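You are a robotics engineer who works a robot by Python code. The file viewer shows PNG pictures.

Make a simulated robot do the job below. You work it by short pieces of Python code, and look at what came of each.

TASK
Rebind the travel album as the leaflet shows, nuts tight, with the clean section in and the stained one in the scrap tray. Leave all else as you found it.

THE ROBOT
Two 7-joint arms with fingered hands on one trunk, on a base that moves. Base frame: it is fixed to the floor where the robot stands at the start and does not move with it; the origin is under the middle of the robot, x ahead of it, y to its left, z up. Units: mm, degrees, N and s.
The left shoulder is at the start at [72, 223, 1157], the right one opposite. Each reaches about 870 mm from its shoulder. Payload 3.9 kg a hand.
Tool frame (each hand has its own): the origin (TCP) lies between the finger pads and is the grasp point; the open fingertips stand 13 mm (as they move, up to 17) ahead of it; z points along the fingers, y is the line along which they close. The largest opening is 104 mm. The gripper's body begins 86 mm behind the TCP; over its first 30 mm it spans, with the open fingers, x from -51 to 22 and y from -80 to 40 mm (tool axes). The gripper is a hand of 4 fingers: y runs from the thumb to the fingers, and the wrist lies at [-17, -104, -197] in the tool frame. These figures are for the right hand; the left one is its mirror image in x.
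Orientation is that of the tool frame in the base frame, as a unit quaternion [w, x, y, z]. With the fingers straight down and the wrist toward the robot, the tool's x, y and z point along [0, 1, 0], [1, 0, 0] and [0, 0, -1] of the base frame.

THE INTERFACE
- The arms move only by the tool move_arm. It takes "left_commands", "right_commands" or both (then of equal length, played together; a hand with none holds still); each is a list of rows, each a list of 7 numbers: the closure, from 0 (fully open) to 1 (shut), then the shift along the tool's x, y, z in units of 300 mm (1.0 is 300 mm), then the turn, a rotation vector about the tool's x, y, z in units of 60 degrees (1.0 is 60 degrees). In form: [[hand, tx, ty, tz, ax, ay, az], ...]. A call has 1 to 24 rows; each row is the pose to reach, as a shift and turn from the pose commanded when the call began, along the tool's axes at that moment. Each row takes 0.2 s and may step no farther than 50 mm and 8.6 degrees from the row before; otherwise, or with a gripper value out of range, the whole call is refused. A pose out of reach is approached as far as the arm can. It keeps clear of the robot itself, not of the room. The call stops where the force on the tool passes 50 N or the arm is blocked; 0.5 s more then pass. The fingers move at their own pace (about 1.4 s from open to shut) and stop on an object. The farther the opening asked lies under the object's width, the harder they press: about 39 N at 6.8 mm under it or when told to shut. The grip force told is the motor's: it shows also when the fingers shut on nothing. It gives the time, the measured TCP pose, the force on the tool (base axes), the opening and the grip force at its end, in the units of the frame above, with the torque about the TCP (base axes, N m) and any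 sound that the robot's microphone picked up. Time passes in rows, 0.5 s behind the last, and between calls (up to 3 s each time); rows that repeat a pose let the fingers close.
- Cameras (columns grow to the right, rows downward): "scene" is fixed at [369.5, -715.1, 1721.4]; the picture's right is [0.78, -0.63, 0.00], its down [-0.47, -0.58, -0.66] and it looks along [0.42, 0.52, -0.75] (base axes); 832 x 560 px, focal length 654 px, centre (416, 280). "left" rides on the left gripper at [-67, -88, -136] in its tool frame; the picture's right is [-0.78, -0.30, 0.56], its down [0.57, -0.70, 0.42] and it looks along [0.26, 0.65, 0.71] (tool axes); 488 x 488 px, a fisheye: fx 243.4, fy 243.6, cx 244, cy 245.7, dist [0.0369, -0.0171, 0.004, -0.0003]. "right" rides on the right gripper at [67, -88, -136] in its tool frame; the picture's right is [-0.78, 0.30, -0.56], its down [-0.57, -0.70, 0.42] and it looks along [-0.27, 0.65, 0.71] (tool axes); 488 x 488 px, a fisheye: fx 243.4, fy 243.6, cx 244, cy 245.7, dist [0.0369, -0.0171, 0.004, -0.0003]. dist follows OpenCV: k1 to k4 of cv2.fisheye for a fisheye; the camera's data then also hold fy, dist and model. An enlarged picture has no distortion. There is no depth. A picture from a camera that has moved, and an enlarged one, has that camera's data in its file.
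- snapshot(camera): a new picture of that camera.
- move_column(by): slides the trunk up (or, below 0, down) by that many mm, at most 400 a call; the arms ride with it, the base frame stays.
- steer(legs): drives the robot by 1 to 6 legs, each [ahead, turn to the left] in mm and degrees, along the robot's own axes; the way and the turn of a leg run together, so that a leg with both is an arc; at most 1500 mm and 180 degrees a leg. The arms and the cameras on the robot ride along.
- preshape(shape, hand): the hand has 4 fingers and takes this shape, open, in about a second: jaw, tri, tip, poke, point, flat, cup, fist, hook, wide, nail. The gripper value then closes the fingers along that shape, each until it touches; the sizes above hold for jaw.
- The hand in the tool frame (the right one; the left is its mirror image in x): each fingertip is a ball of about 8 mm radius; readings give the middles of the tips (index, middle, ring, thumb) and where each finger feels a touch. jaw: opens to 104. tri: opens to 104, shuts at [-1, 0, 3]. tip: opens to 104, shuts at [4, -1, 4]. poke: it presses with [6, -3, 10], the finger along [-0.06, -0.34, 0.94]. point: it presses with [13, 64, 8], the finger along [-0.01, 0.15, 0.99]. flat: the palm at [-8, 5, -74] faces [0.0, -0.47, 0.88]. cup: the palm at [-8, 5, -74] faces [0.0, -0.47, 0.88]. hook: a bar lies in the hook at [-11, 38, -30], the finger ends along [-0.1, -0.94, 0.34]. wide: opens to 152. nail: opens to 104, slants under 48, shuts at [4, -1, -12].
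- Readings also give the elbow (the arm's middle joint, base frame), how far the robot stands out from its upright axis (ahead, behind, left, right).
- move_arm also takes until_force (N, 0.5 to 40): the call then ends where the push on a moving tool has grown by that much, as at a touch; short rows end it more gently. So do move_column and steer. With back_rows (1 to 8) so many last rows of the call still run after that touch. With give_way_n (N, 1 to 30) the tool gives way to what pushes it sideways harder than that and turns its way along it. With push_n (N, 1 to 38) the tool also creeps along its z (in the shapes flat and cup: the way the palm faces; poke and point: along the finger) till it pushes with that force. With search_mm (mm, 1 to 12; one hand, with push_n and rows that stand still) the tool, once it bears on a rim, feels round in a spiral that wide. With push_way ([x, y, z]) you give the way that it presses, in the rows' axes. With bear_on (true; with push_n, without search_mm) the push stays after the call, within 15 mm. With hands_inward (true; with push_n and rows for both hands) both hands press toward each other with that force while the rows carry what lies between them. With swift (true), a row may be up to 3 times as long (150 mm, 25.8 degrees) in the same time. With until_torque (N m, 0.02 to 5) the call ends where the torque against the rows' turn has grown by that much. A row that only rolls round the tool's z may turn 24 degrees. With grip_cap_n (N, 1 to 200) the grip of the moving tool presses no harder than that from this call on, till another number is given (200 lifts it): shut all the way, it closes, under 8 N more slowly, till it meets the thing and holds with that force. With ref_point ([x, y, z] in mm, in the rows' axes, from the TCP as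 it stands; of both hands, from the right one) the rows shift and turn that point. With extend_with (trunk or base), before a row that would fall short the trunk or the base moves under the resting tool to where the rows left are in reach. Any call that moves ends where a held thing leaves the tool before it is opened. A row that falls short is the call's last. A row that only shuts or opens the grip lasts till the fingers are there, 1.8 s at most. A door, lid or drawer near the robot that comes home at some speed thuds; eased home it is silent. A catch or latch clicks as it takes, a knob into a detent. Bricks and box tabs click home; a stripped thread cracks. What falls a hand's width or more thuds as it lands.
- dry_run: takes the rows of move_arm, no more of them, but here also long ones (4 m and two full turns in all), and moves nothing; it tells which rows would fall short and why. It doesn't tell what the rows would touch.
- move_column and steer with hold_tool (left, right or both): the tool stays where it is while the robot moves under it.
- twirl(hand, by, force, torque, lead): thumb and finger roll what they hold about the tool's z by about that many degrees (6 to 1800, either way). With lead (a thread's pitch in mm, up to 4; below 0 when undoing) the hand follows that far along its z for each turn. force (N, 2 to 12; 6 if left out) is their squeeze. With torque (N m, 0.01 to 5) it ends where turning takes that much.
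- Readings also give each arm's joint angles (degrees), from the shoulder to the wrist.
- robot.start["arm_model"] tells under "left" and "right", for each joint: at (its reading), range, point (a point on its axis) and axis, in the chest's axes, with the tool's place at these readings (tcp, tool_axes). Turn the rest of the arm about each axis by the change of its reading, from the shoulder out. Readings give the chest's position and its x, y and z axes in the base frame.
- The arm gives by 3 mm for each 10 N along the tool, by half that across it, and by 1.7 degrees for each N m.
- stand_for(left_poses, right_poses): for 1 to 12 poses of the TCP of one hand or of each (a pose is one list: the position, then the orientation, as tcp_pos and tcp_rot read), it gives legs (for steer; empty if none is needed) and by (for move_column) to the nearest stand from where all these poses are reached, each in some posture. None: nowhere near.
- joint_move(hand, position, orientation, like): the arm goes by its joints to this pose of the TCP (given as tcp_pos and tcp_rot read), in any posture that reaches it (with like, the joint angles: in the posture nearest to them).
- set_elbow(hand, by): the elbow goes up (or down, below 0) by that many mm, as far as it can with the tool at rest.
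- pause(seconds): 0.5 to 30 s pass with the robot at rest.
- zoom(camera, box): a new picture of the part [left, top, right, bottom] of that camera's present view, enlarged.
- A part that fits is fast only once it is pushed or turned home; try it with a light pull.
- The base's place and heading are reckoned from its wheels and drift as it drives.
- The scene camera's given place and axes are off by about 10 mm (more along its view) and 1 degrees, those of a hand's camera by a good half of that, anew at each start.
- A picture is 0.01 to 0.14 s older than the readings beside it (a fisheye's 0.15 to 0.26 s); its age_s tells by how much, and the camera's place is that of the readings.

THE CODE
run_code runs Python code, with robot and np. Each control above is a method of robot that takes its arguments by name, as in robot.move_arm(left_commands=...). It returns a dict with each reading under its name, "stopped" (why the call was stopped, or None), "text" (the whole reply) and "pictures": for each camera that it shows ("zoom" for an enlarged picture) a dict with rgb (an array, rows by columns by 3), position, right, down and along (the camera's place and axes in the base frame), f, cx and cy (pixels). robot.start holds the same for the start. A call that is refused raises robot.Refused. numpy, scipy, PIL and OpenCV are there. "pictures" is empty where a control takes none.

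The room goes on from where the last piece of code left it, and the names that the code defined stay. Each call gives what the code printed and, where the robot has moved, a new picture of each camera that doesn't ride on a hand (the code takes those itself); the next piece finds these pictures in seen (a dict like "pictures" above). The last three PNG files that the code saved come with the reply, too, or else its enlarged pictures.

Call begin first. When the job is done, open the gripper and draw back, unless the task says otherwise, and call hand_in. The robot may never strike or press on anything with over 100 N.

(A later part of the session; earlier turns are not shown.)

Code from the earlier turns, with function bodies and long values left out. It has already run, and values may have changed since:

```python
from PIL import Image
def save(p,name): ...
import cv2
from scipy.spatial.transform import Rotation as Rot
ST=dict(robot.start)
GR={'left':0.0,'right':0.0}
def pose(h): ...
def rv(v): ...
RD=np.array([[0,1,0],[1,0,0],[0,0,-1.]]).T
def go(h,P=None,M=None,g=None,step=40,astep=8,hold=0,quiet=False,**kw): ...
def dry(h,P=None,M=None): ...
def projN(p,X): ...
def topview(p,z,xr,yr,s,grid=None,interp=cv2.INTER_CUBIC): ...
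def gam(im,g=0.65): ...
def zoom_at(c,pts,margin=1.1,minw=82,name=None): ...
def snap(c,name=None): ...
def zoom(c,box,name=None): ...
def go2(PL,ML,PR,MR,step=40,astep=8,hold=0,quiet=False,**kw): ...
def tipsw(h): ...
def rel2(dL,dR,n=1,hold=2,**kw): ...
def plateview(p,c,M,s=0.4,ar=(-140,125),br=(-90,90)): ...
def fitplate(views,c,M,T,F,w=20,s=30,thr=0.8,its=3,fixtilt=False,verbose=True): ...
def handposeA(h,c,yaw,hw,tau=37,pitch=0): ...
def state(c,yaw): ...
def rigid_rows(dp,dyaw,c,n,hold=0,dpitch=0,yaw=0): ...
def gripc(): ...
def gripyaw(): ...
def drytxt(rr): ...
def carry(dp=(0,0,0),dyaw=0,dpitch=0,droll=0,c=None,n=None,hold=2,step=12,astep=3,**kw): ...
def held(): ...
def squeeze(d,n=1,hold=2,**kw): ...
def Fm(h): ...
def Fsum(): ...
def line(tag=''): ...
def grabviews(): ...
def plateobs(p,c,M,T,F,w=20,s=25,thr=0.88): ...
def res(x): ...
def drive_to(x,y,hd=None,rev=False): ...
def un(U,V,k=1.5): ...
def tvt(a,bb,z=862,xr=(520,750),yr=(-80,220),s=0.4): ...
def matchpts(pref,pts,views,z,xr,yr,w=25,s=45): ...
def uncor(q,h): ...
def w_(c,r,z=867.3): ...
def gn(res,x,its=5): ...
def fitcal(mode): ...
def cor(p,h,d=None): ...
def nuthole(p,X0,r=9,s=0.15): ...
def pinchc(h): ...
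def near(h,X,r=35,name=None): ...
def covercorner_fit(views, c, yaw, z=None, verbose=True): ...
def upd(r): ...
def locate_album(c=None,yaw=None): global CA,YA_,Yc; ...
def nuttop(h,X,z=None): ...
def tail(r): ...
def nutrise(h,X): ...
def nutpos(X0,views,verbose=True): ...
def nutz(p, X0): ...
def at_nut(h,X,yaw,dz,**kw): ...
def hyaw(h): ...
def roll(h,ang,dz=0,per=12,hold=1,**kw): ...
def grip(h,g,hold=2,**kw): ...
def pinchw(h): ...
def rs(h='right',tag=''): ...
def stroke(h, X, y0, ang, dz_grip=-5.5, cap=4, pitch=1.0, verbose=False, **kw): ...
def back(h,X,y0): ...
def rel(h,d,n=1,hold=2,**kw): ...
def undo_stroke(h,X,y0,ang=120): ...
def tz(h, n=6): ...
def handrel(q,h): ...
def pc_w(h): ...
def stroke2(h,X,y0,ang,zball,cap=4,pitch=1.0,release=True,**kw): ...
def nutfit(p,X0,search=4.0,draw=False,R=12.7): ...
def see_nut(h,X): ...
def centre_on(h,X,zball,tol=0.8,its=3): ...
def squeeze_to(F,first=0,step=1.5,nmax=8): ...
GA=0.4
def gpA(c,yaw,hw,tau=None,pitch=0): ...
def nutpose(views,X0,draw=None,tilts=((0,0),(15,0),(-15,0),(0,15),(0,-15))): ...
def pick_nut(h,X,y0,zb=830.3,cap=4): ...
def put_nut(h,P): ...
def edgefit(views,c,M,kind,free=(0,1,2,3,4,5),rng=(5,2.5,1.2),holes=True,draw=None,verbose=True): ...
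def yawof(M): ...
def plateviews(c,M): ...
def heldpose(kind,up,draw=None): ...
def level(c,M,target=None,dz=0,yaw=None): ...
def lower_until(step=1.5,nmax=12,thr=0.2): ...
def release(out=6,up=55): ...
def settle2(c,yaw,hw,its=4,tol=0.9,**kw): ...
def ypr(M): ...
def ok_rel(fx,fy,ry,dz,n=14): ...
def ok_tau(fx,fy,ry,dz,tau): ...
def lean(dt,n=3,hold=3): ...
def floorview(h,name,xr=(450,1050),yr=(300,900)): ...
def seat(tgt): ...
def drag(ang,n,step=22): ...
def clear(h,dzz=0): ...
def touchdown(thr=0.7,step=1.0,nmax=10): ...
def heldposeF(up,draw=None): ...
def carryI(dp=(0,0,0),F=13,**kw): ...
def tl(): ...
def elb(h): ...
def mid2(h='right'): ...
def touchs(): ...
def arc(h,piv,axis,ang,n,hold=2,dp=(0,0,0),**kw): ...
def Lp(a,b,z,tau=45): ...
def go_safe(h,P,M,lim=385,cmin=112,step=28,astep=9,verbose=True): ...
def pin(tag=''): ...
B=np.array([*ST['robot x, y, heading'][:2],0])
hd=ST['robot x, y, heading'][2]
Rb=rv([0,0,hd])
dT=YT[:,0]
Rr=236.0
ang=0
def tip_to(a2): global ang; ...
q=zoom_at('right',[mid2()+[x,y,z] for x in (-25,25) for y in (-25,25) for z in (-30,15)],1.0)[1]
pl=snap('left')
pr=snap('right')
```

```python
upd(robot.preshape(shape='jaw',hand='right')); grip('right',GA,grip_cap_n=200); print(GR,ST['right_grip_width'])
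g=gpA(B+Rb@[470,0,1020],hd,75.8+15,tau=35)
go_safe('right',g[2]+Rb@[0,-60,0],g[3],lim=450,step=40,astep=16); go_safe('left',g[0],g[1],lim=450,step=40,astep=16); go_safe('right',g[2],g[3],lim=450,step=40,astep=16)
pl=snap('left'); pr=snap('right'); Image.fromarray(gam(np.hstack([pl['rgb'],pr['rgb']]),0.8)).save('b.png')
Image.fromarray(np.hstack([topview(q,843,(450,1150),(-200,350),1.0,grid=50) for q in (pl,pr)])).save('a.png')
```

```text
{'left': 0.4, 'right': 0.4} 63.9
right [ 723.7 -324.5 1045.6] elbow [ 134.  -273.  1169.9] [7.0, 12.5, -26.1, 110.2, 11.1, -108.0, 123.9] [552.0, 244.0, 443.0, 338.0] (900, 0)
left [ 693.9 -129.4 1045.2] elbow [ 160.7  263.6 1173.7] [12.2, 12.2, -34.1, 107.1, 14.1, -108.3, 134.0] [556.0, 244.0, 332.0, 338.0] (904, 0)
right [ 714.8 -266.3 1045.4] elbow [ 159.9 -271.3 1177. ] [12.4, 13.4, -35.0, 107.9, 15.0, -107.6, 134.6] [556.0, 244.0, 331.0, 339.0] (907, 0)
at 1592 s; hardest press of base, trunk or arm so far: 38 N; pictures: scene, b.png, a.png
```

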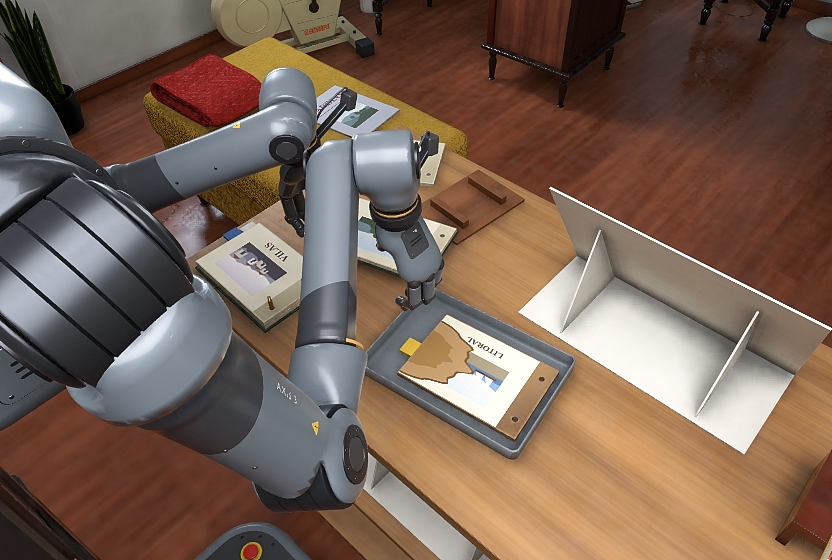

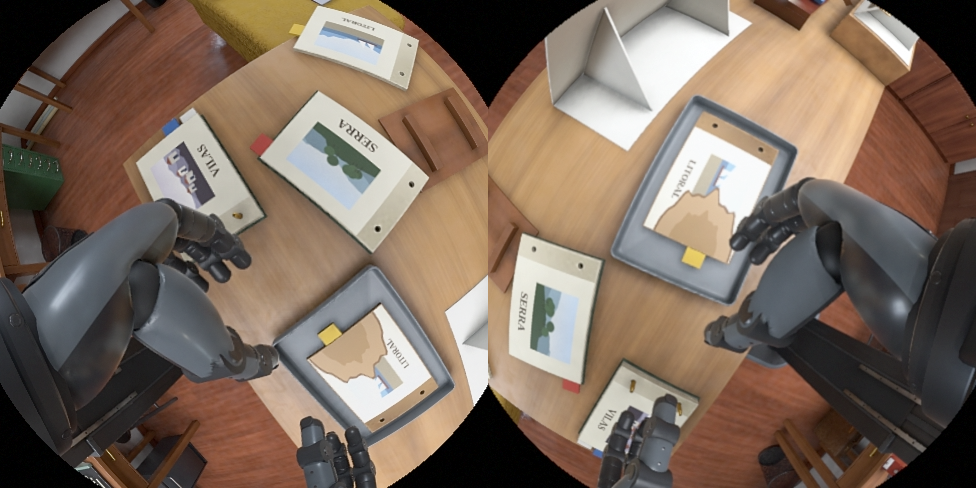

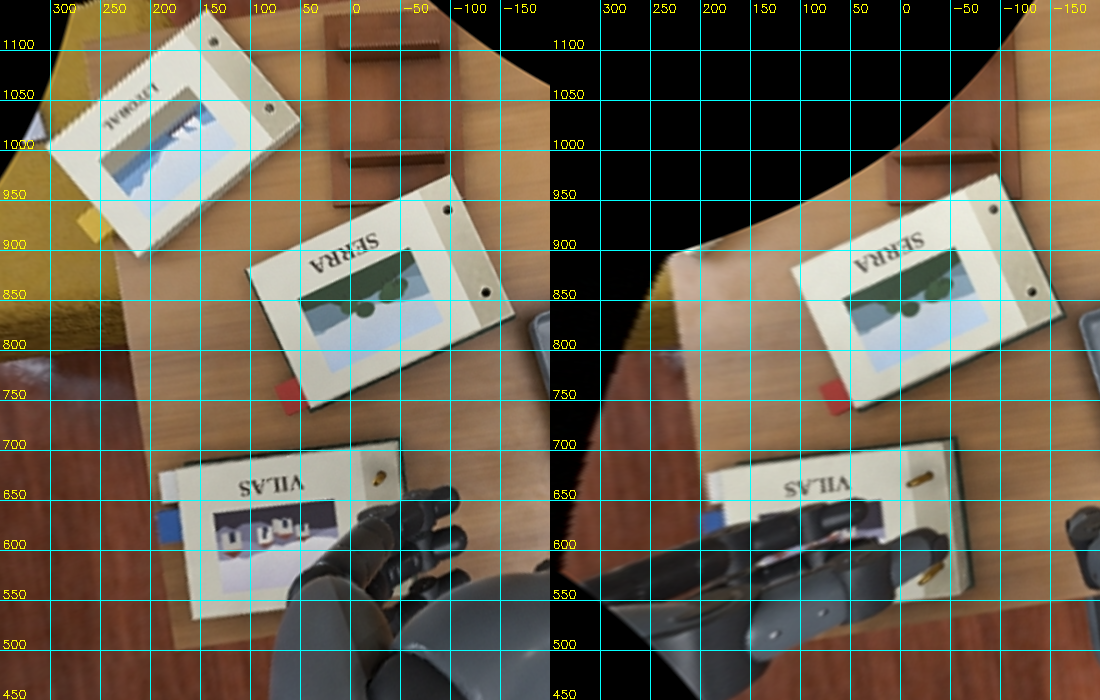

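```python
drive_to(90,520)
if not ST['stopped']: drive_to(585,580)
if not ST['stopped']:
    upd(robot.steer(legs=[[0,float(-68-ST['robot x, y, heading'][2])]])); print(ST['robot x, y, heading'],ST['stopped'])
pl=snap('left'); pr=snap('right'); Image.fromarray(gam(np.hstack([pl['rgb'],pr['rgb']]),0.8)).save('b.png')
Image.fromarray(np.hstack([topview(q,820,(450,1200),(-200,400),1.1,grid=50) for q in (pl,pr)])).save('a.png')
```

```text
[82.8, 534.8, 99.8] None
[589.3, 563.8, 4.2] None
[591.0, 568.9, -69.0] None
at 1612 s; hardest press of base, trunk or arm so far: 38 N; pictures: scene, b.png, a.png
```

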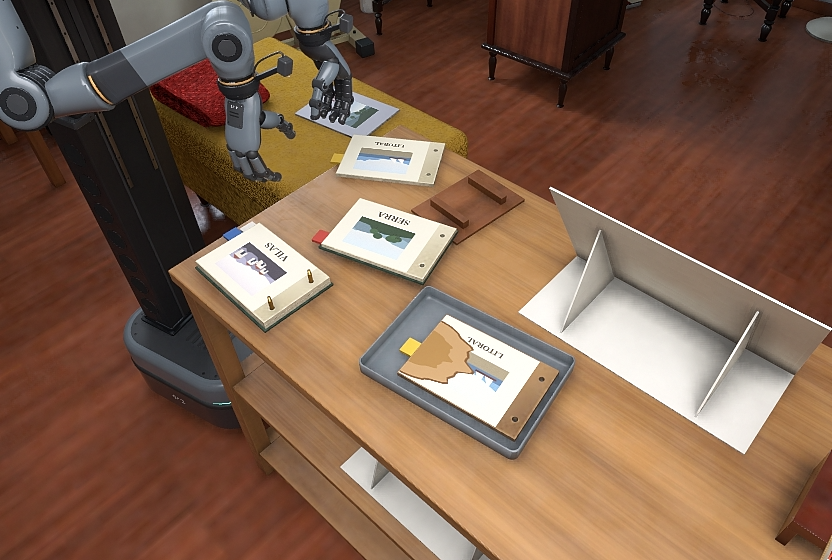

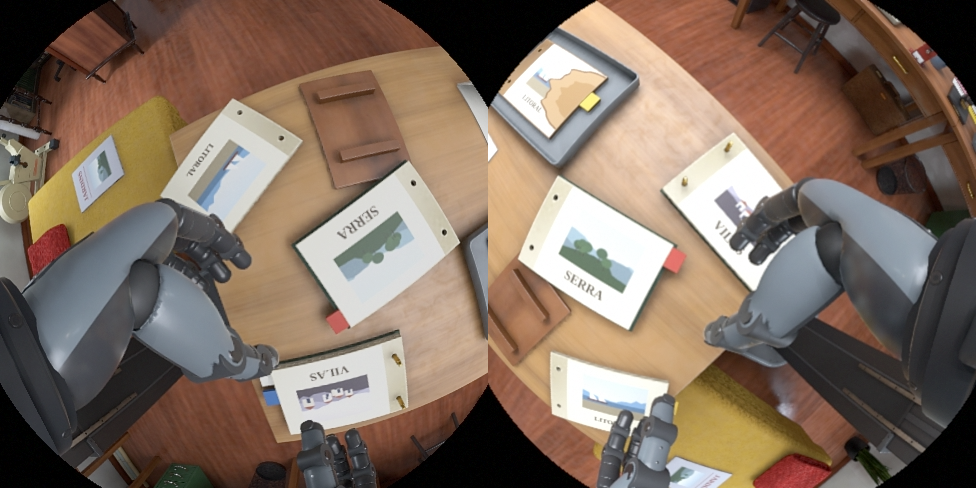

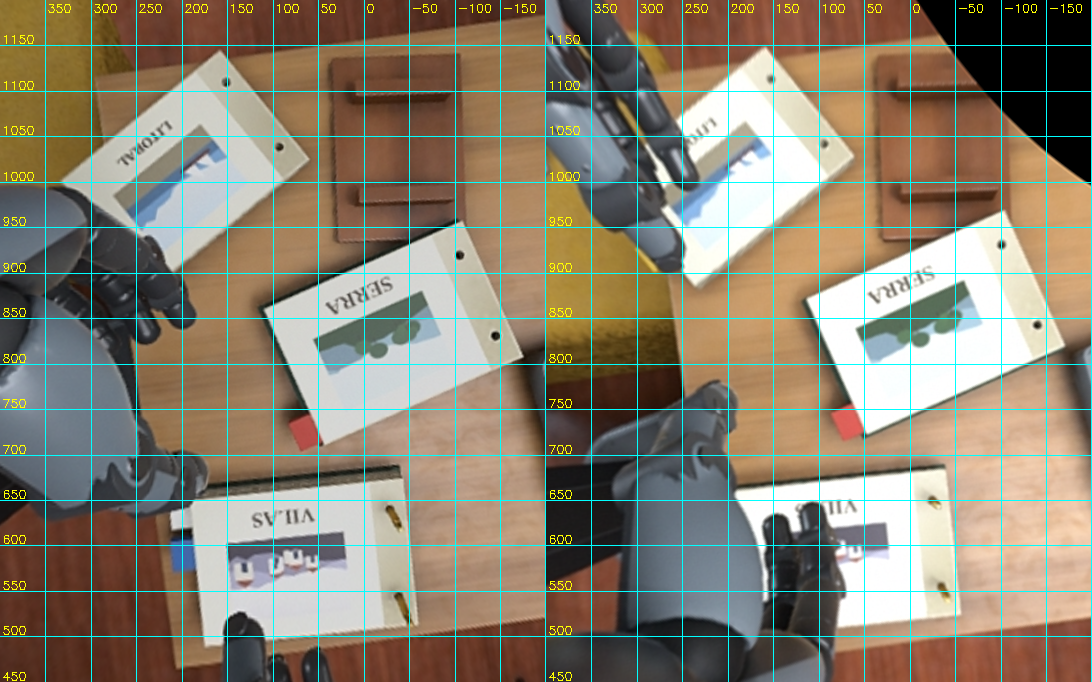

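```python
upd(robot.steer(legs=[[32,0]])); print(ST['robot x, y, heading'],ST['stopped'])
upd(robot.move_column(by=-90))
def fitsec(c,yaw,kind='sec',draw=None,rng=(12,7,4,2,1.2),free=(0,1,2,3,4,5)):
    c=np.array(c,float); M=rv([0,0,yaw]); pts=[c+M@[a,b_,0] for a in (-115,120) for b_ in (-88,88)]
    vs=[zoom_at(h,pts,1.0)[1] for h in ('left','right')]
    return edgefit(vs,c,M,kind,draw=draw,rng=rng,free=free)
cR,MR_=fitsec([840,-12,848],-66.5,draw='a.png',free=(0,1,5))
cB,MB_=fitsec([600,78,842.7],-85,draw='b.png',free=(0,1,5))
cC,MC_=fitsec([1012,202,829.2],-52,draw='c.png',free=(0,1,5))
```

```text
[600.9, 538.5, -68.7] None
sec [835.3 -22.7 848. ] ypr [-66.11, 0.0, 0.0] inl 160 / 231 rms 0.27
sec [598.3  68.4 842.7] ypr [-84.24, 0.0, 0.0] inl 119 / 149 rms 0.24
sec [1007.5  195.   829.2] ypr [-50.79, 0.0, 0.0] inl 109 / 134 rms 0.22
at 1615 s; hardest press of base, trunk or arm so far: 38 N; pictures: scene, a.png, b.png, c.png
```

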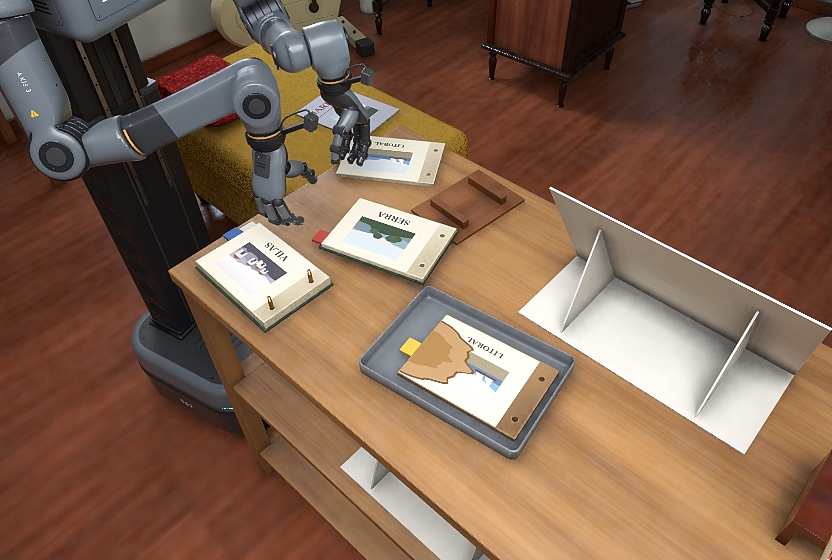

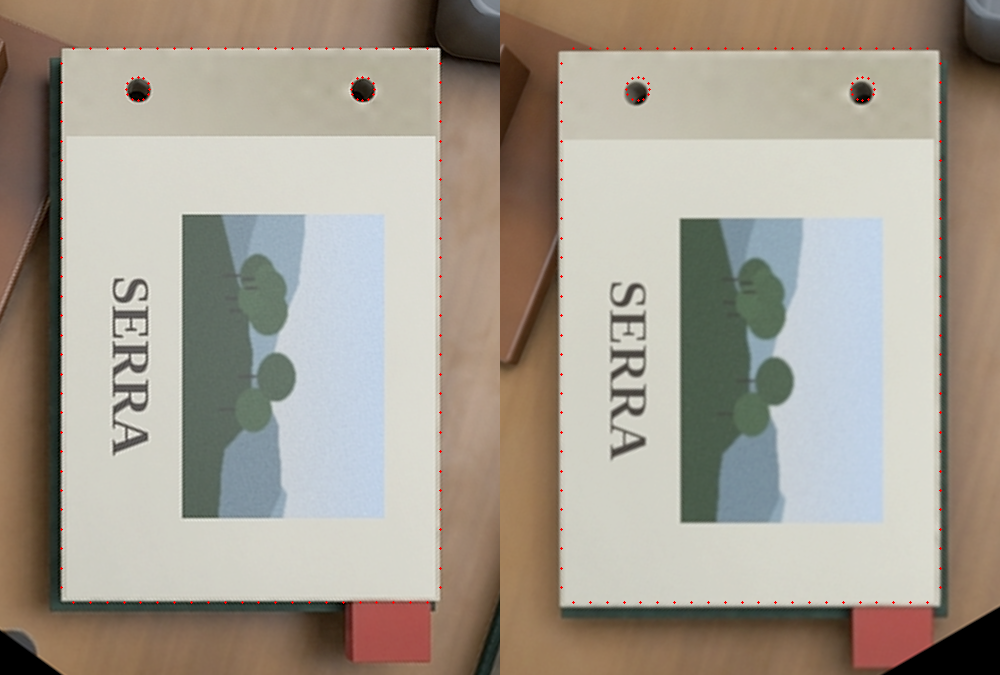

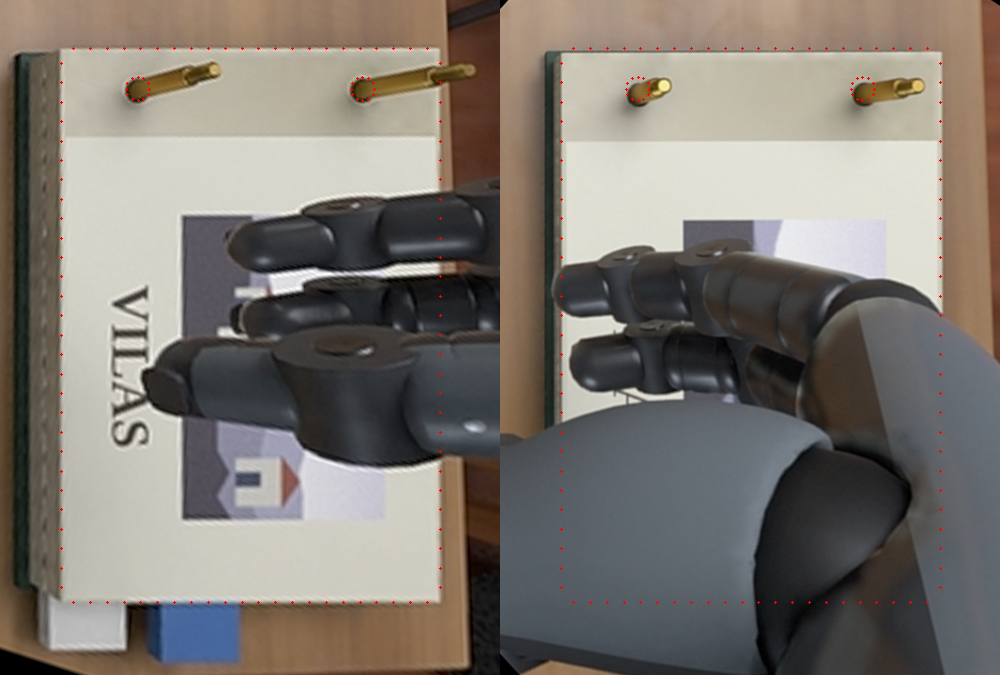

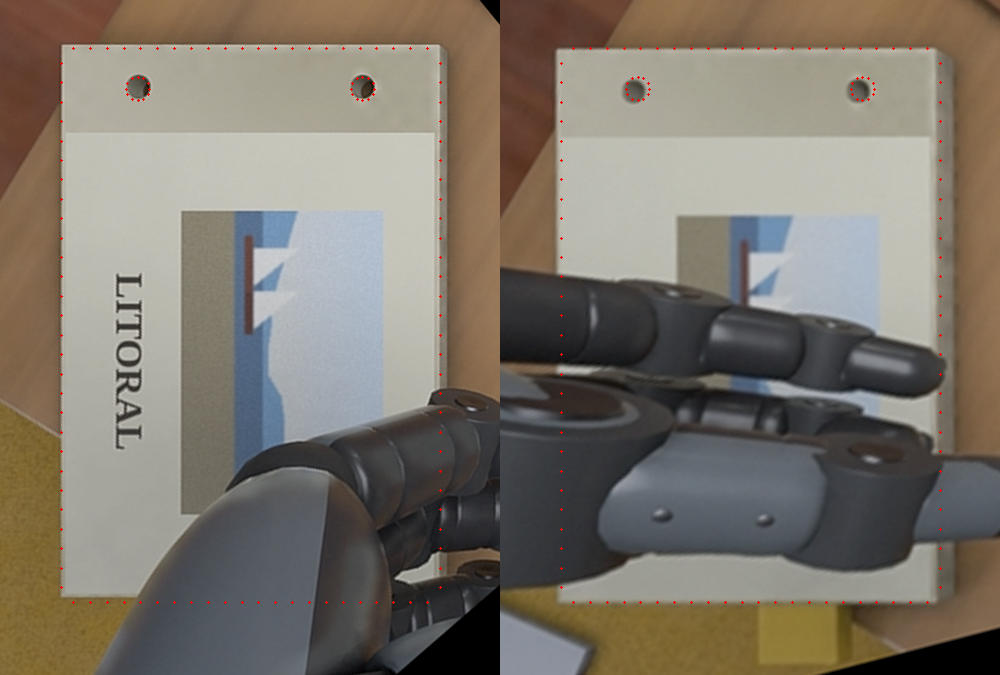

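```python
CA=cB.copy(); YA_=yawof(MB_); Yc=rv([0,0,YA_]); yC=yawof(MC_); YC=rv([0,0,yC]); yR=yawof(MR_)
print(ST['chest position'])
def multi(poses,n=6):
    rr={'left_commands':[],'right_commands':[]}
    for h,k in (('left',0),('right',2)):
        p0,M0=pose(h); pp,Mp=p0,M0
        for g in poses:
            P,M=g[k],g[k+1]; w=Rot.from_matrix(M@Mp.T).as_rotvec()
            for i in range(1,n+1):
                Pi=pp+(P-pp)*i/n; Mi=Rot.from_rotvec(w*i/n).as_matrix()@Mp
                rr[h+'_commands'].append([GR[h]]+[float(x) for x in M0.T@(Pi-p0)/300]+[float(x) for x in np.degrees(Rot.from_matrix(M0.T@Mi).as_rotvec())/60])
            pp,Mp=P,M
    return drytxt(rr)
for dz in (0,25,50):
    z=np.array([0,0,dz])
    print(dz,multi([gpA(cC*[1,1,0]+[0,0,829]+z,yC,74.3),gpA(cC*[1,1,0]+[0,0,895]+z,yC,74.3),gpA(CA*[1,1,0]+[0,0,895]+z,YA_,74.3),gpA(CA*[1,1,0]+[0,0,850]+z,YA_,74.3)])[:700])
```

```text
[602.2, 539.6, 1362.9]
0 every row is in reach
25 every row is in reach
50 every row is in reach
at 1615 s; hardest press of base, trunk or arm so far: 38 N; pictures: scene
```

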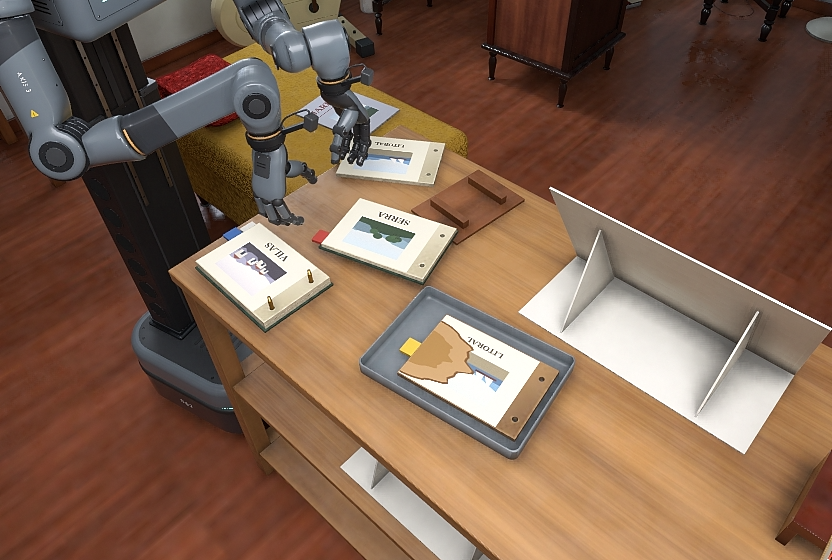

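```python
go2(*gpA(CA*[1,1,0]+Yc@[-2.5,0,0]+[0,0,930],YA_,75.8+3),step=25,hold=0,quiet=True)
settle2(CA*[1,1,0]+Yc@[-2.5,0,0]+[0,0,890],YA_,75.8)
cB,MB_=fitsec(CA,YA_,rng=(4,2,1.2),free=(0,1,5))
print(ST['left_joint angles'],ST['right_joint angles'])
def studviews(c,Y,z=875,r=14):
    out=[]; qs=[]
    for s in (1,-1):
        X=np.array([c[0],c[1],z])+Y@[95,45*s,0]; row=[]
        for h in ('left','right'):
            q=zoom_at(h,[X+[dx,dy,0] for dx in (-r,r) for dy in (-r,r)],1.0)[1]; qs.append(q)
            aa=np.arange(10,-10,-0.05); A_,B_=np.meshgrid(aa,aa,indexing='ij'); W=X+A_[...,None]*Y[:,0]+B_[...,None]*Y[:,1]; u,v=projN(q,W)
            im=cv2.remap(np.ascontiguousarray(q['rgb']),u.astype(np.float32),v.astype(np.float32),cv2.INTER_CUBIC); im=gam(im,0.8).copy()
            for k in range(-10,11,2): 
                j=int(200+k*20); cv2.line(im,(j,0),(j,6),(0,255,255),1); cv2.line(im,(0,j),(6,j),(0,255,255),1)
            cv2.drawMarker(im,(200,200),(255,0,0),0,14,1); row.append(im)
        out.append(np.vstack(row))
    return np.hstack(out),qs
im,qs=studviews(cB,MB_); Image.fromarray(im).save('a.png')
for h,q in zip('LR',qs[:2]): print(h,(np.array(q['position'])-cB)@MB_)
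```

```text
sec [597.9  68.4 842.7] ypr [-84.04, 0.0, 0.0] inl 154 / 199 rms 0.3
[34.7, 4.2, -62.0, 84.4, 27.4, -95.7, 148.1] [-6.3, 22.9, -21.2, 116.6, 13.8, -101.6, 133.4]
L [ 69.7  65.  233.9]
R [ 64.5 -49.9 242.9]
at 1622 s; hardest press of base, trunk or arm so far: 38 N; pictures: scene, a.png
```

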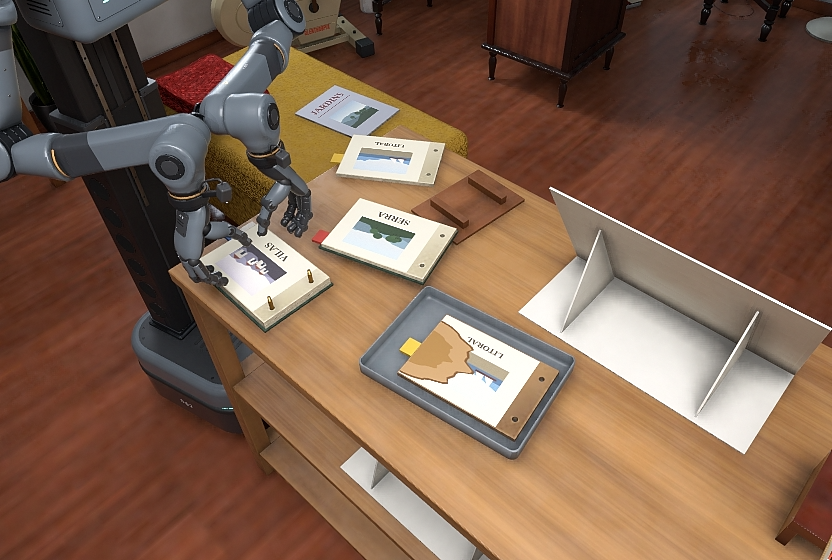

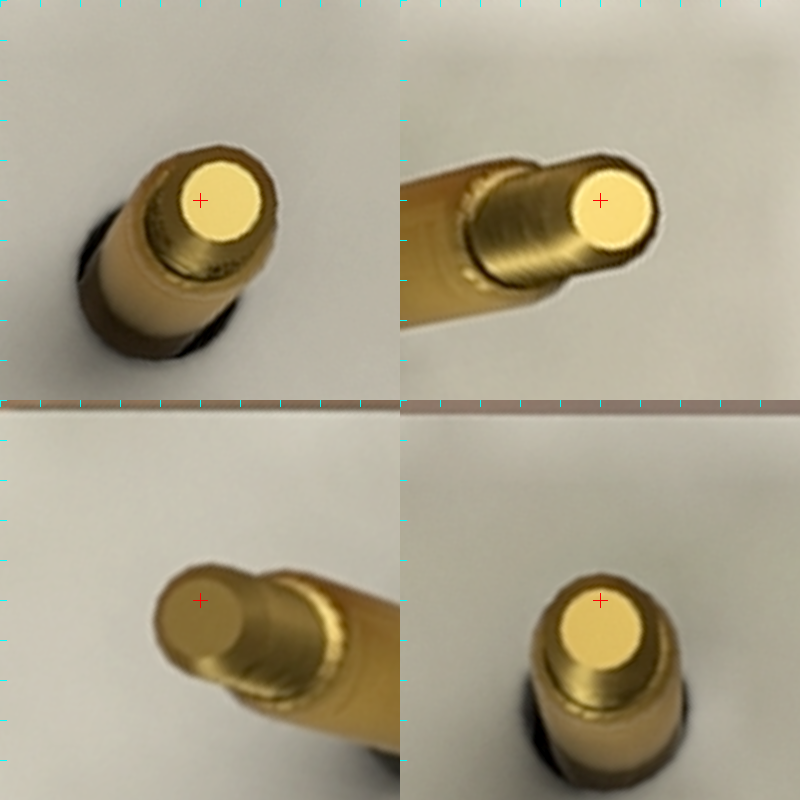

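```python
CA=cB+MB_@[-0.7,-0.4,0]; YA_=yawof(MB_)-0.3; Yc=rv([0,0,YA_])
go2(*gpA(CA*[1,1,0]+[0,0,925],YA_,75.8+6),step=25,quiet=True)
go2(*gpA(cC*[1,1,0]+[0,0,915],yC,75.8+6),step=30,astep=5,hold=0,quiet=True)
go2(*gpA(cC*[1,1,0]+YC@[-2.5,0,0]+[0,0,860],yC,75.8+6),step=15,hold=3,quiet=True)
cC,MC_=fitsec(cC,yC,rng=(5,2.5,1.2),draw='a.png'); yC=yawof(MC_); YC=rv([0,0,yC])
print(ST['left_joint angles'],ST['right_joint angles'],ST['chest position'])
cg=cC*[1,1,0]+YC@[-2.3,0,0]
settle2(cg+[0,0,832.5],yC,75.8+4,tau=33); state(cg+[0,0,820],yC)
```

```text
sec [1009.4  194.6  829.9] ypr [-50.72, -0.36, 0.05] inl 190 / 210 rms 0.24
[-1.8, 45.3, -24.5, 109.3, 34.1, -86.8, 141.6] [60.1, -5.5, -82.2, 56.9, 54.6, -75.5, 152.6] [601.9, 539.4, 1359.7]
  left [20.8 87.2 13.3] [ 0.2 86.8 11.3] [-22.   87.4  12.5] F [-0.  -0.2 -0. ] T [-0.02, -0.06, -0.03] y [38.0, 38.8, 38.8, -39.8] gf 0.0
  right [ 21.5 -85.5  13.1] [  0.1 -85.3  11.7] [-21.6 -86.3  12.9] F [-0.2 -0.1 -0.1] T [-0.01, -0.0, -0.01] y [38.8, 39.3, 39.3, -40.6] gf 0.1
   ['stops so far: 1']
at 1630 s; hardest press of base, trunk or arm so far: 38 N; pictures: scene, a.png
```

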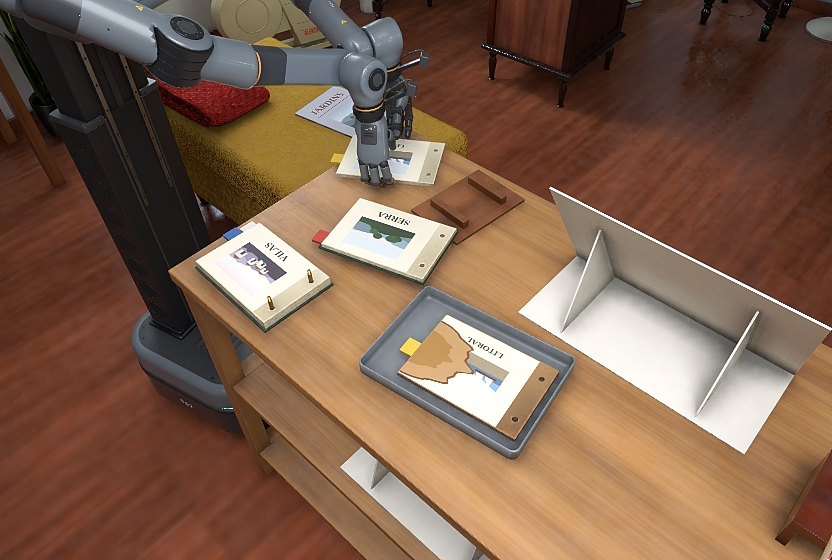

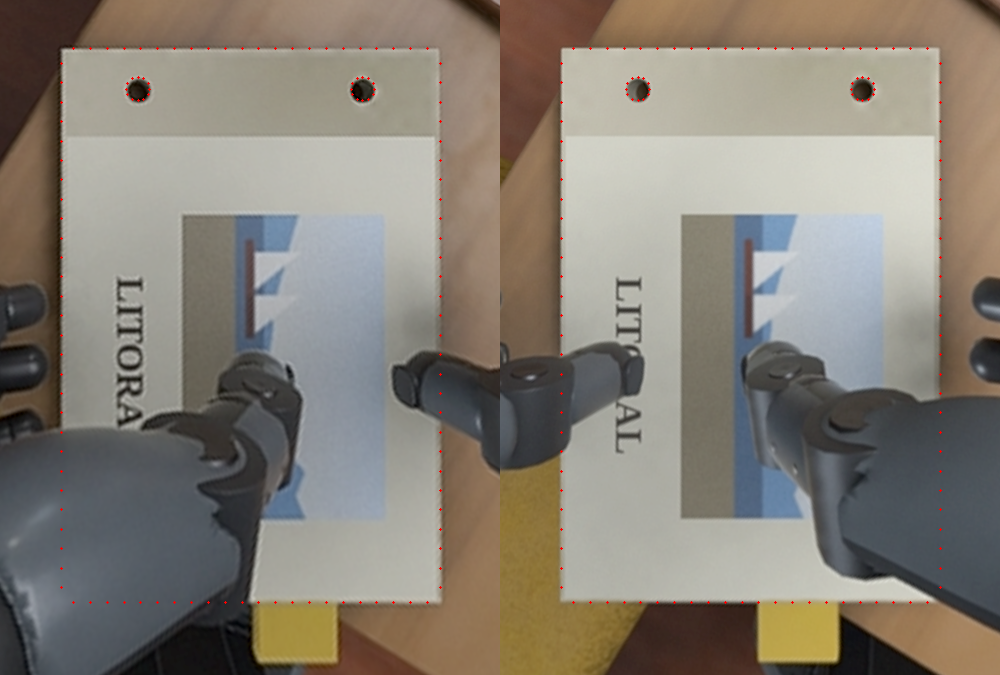

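```python
touchdown(thr=0.8,step=1.0); state(cg+[0,0,820],yC)
squeeze_to(10,first=4); state(cg+[0,0,820],yC)
for i in range(3):
    carry(dp=[0,0,3],hold=4); line(i)
state(cg+[0,0,820],yC)
c,M=heldpose('sec',0.5,draw='a.png'); print((c-gripc())@rv([0,0,gripyaw()]))
```

```text
0 grip [1007.8  195.8  832. ] Fsum [ 0.1 -0.5 -0.4] sq -0.1 fz 0.2 -0.6  
1 grip [1009.1  196.6  829.9] Fsum [0.2 0.  0. ] sq 0.0 fz -0.1 0.1  
2 grip [1007.7  197.4  829.3] Fsum [ 0.2 -0.   0.6] sq 0.0 fz 0.2 0.4  
3 grip [1008.6  197.5  830. ] Fsum [ 0.5 -0.2  1.8] sq 0.2 fz 0.4 1.4  
4 grip [1008.7  197.8  829.6] Fsum [0.5 0.4 3.8] sq -0.0 fz 2.1 1.7  
  left [21.1 89.  10.1] [ 0.7 88.   8.9] [-21.6  88.7  10.1] F [-0.   0.2  2.1] T [0.14, 0.01, 0.02] y [38.9, 38.8, 38.8, -39.8] gf 0.0
  right [ 20.6 -85.6   9. ] [ -0.9 -85.4   7.9] [-22.6 -86.4   9.1] F [0.5 0.2 1.7] T [-0.05, -0.01, 0.03] y [39.1, 39.3, 39.3, -40.6] gf 0.1
   ['left_touch: [[-6.0, 41.1, 12.0], [13.0, 42.2, 11.0], -, -]', 'right_touch: [[6.2, 42.3, 11.8], [-12.3, 43.1, 10.0], -, -]', 'stops so far: 1']
squeezed grip [1008.3  195.5  829.4] Fsum [-0.7 -0.1  4.4] sq 10.7 fz 3.7 0.6  
  left [22.2 81.6  9.3] [ 0.5 81.2  8.3] [-21.3  81.2  10.8] F [-0.3 10.7  3.7] T [0.35, 0.01, -0.06] y [39.1, 39.6, 38.5, -39.8] gf 0.1
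  right [ 23.  -81.8   8.7] [  2.2 -81.3   7.5] [-20.2 -82.3   8.9] F [ -0.4 -10.8   0.6] T [-0.34, 0.02, 0.08] y [39.1, 39.2, 39.3, -40.6] gf 0.1
   ['left_touch: [[-8.8, 36.0, 8.5], [12.1, 36.3, 8.2], [33.3, 33.8, 3.6], -]', 'right_touch: [[10.2, 34.5, 8.0], [-11.4, 36.1, 7.4], [-32.6, 34.3, 4.4], -]', 'stops so far: 1']
0 grip [1008.8  197.2  831.3] Fsum [ 0.4  0.1 -1.8] sq 10.2 fz -1.1 -0.7  
1 grip [1008.4  196.4  833.8] Fsum [ 0.3 -0.  -1.8] sq 9.9 fz -1.0 -0.8  
2 grip [1008.5  195.8  837.6] Fsum [ 0.2  0.  -2.1] sq 9.5 fz -0.7 -1.4  
  left [22.6 81.5 17.5] [ 1.8 80.7 14.8] [-20.9  81.1  16.2] F [ 0.3  9.5 -0.7] T [0.24, -0.05, -0.09] y [37.7, 38.8, 38.6, -39.8] gf 0.0
  right [ 21.9 -81.   18.1] [  1.4 -82.1  15.4] [-20.6 -81.5  18.7] F [-0.1 -9.5 -1.4] T [-0.29, -0.02, 0.09] y [38.9, 41.1, 38.7, -40.6] gf 0.0
   ['left_touch: [[-9.9, 34.0, 8.0], [12.8, 36.3, 10.2], [32.9, 33.9, 4.3], -]', 'right_touch: [-, [-15.3, 41.2, 13.1], -, -]', 'stops so far: 1']
sec [1008.8  193.8  832.5] ypr [-50.57, 0.05, 2.62] inl 123 / 145 rms 0.21
[ 1.8 -1.1 -5.1]
at 1646 s; hardest press of base, trunk or arm so far: 38 N; pictures: scene, a.png
```

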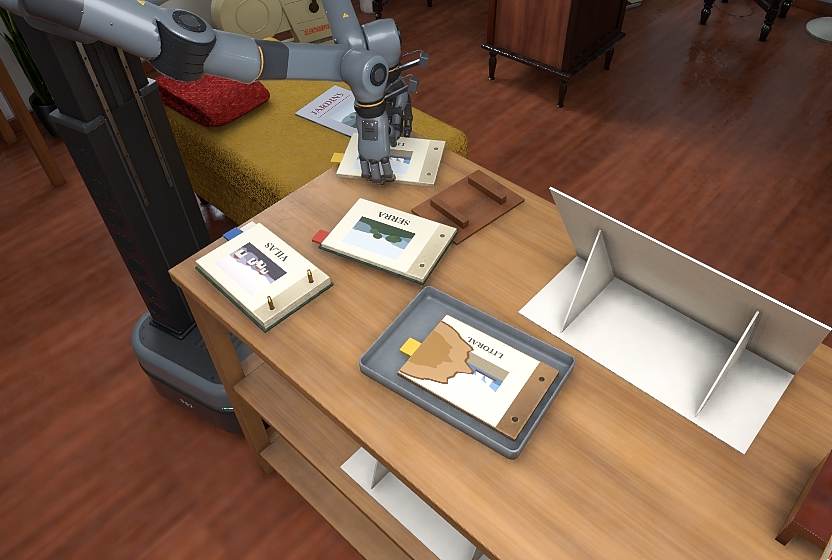

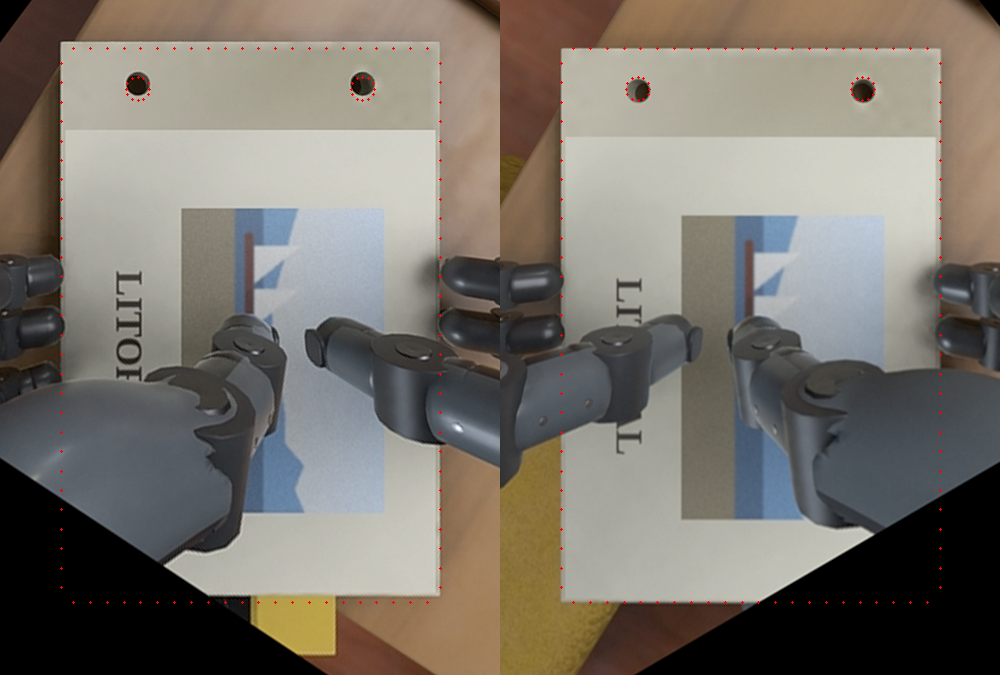

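```python
for i in range(6):
    carry(dp=[0,0,-1.3],hold=4); f=line(i)
    if f[2]>0.0: break
release(out=6,up=50)
cC,MC_=fitsec([1009,194.5,829.3],yC,rng=(5,2.5,1.2),draw='a.png'); yC=yawof(MC_); YC=rv([0,0,yC])
```

```text
0 grip [1009.1  196.3  835.8] Fsum [ 0.3 -0.  -1.9] sq 10.3 fz -0.8 -1.1  
1 grip [1007.1  196.4  835. ] Fsum [ 0.1 -0.5 -1.7] sq 10.8 fz -1.0 -0.7  
2 grip [1007.9  196.1  835.3] Fsum [-0.1 -0.3  0.2] sq 10.8 fz -0.7 0.9  
loose grip [1008.3  197.5  832.9] Fsum [-0.2 -0.  -0.8] sq 4.3 fz -0.6 -0.2  
up grip [1008.2  197.3  884.2] Fsum [-0.7  0.5 -0.4] sq 0.0 fz -0.0 -0.4  
sec [1011.7  195.1  827.4] ypr [-50.76, 0.02, -1.03] inl 154 / 173 rms 0.23
at 1656 s; hardest press of base, trunk or arm so far: 38 N; pictures: scene, a.png
```

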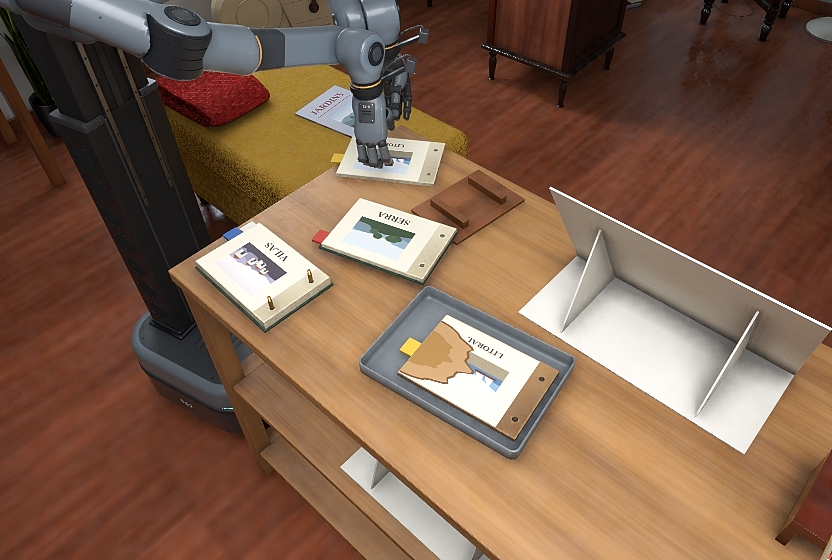

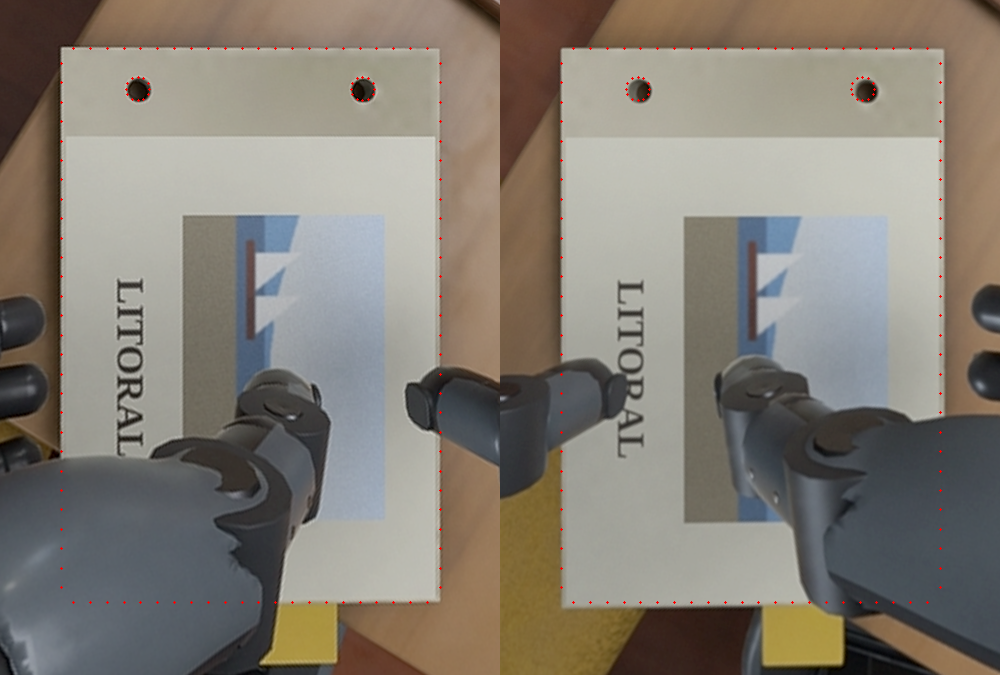

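```python
cC=np.array([1010,194.8,829.3]); cg=cC*[1,1,0]+YC@[-2.3,0,0]
go2(*gpA(cg+[0,0,840],yC,75.8+4),step=12,hold=1,quiet=True); settle2(cg+[0,0,830.6],yC,75.8+4)
squeeze_to(5.5,first=4)
carry(dp=YC@[-20,0,0],step=4,hold=3); line('slid')
squeeze(-4,n=2,hold=1); squeeze(-5,n=2,hold=1); rel2([0,0,45],[0,0,45],n=4,hold=2); line('up')
cC,MC_=fitsec(cC+YC@[-20,0,0],yC,rng=(7,4,2,1.2),draw='a.png',free=(0,1,5)); yC=yawof(MC_); YC=rv([0,0,yC])
```

```text
squeezed grip [1008.4  196.4  831.5] Fsum [-0.1  0.3  0.6] sq 5.8 fz -0.2 0.8  
slid grip [995.5 210.5 831.7] Fsum [-0.1 -0.1  1. ] sq 6.1 fz 0.8 0.2  
up grip [996.  211.  876.1] Fsum [-0.3 -0.   0.9] sq 0.0 fz 0.5 0.4  
sec [997.  210.1 829.3] ypr [-51.26, 0.0, 0.0] inl 102 / 183 rms 0.34
at 1668 s; hardest press of base, trunk or arm so far: 38 N; pictures: scene, a.png
```

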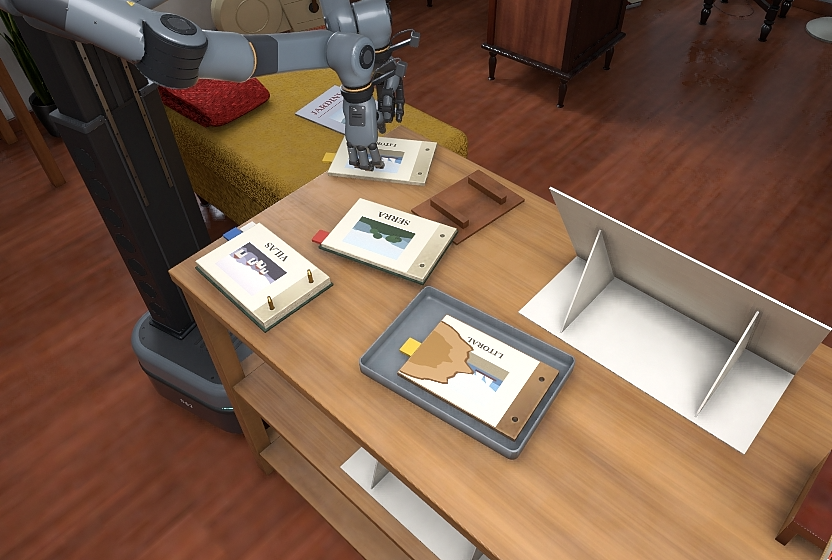

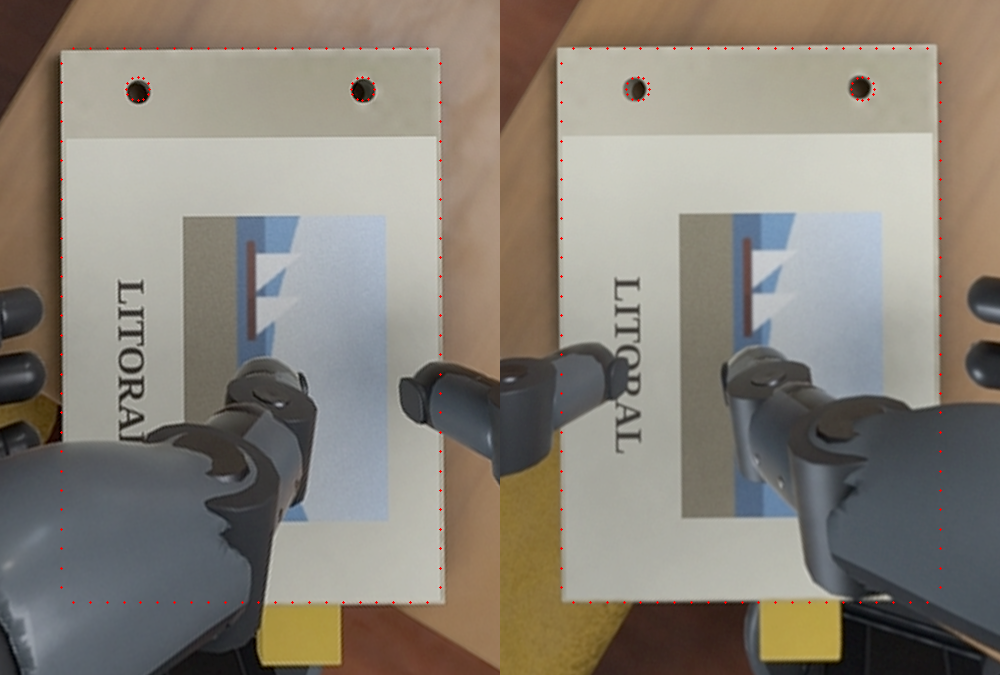

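```python
B=np.array([*ST['robot x, y, heading'][:2],0]); hd=ST['robot x, y, heading'][2]; Rb=rv([0,0,hd])
rel2([0,0,70],[0,0,70],n=3,hold=0)
g=gpA(B+Rb@[480,-140,960],hd-5,80); go('right',g[2],g[3],step=30,astep=6)
TC=cC+YC@[-122.5,-18.7,-4.75]; print(TC)
PML=np.array([-4.8,-0.6,-12.6]); MPL=rv([0,0,yC-81])@RD
go('left',TC+Rb@[120,40,0]+[0,0,130],rv([0,0,hd])@RD,step=30)
print(dry('left',TC-MPL@PML,MPL)[:300])
go('left',TC+[0,0,60]-MPL@PML,MPL,step=30,hold=1)
upd(robot.preshape(shape='nail',hand='left')); GR['left']=0; grip('left',0.55)
print(ST['left_grip_width'],ST['left_fingertips'],ST['left_joint angles'],elb('left'))
t=tipsw('left'); print((t[[0,3]]-TC)@YC)
q=zoom_at('left',[TC+[x,y,z] for x in (-45,45) for y in (-45,45) for z in (0,50)],1.0)[1]; save(q,'a.png')
Image.fromarray(gam(topview(q,827.8,(TC[0]-40,TC[0]+40),(TC[1]-40,TC[1]+40),0.15,grid=10),0.8)).save('b.png')
```

```text
right t 1672.4 pos [593.8  16.1 985.7] z [0.55, 0.07, -0.84] y [-0.8, -0.24, -0.55] F [0.9, 1.0, -0.5] T [0.02, -0.02, 0.01] w 64.8 gf 0.0 stop None
[905.8 293.9 824.5]
left t 1676.0 pos [985.2 197.1 954.3] z [0.0, 0.0, -1.0] y [0.36, -0.93, -0.0] F [-0.1, -0.6, -0.8] T [0.0, -0.01, -0.06] w 63.4 gf 0.1 stop None
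every row is in reach
left fingertips at the last pose, as now bent (base frame): [[876.0, 268.0, 808.0], [890.0, 254.0, 809.0], [907.0, 239.0, 812.0], [935.0, 319.0, 810.0]]
left t 1678.1 pos [908.6 288.7 872.8] z [-0.0, 0.0, -1.0] y [-0.67, -0.74, -0.0] F [0.6, 0.1, 0.9] T [-0.02, -0.03, -0.01] w 63.4 gf 0.0 stop None
45.7 [[-10.0, 30.1, -11.0], [11.3, -3.6, -46.2], [29.3, -7.6, -53.8], [-0.5, -33.0, -12.9]] [33.6, 81.5, -96.1, 119.8, 5.9, -6.6, 39.4] [ 166.1  497.4 1316.2]
[[  0.8 -32.6  59.4]
 [  0.3  31.2  61.3]]
at 1681 s; hardest press of base, trunk or arm so far: 38 N; pictures: scene, a.png, b.png
```

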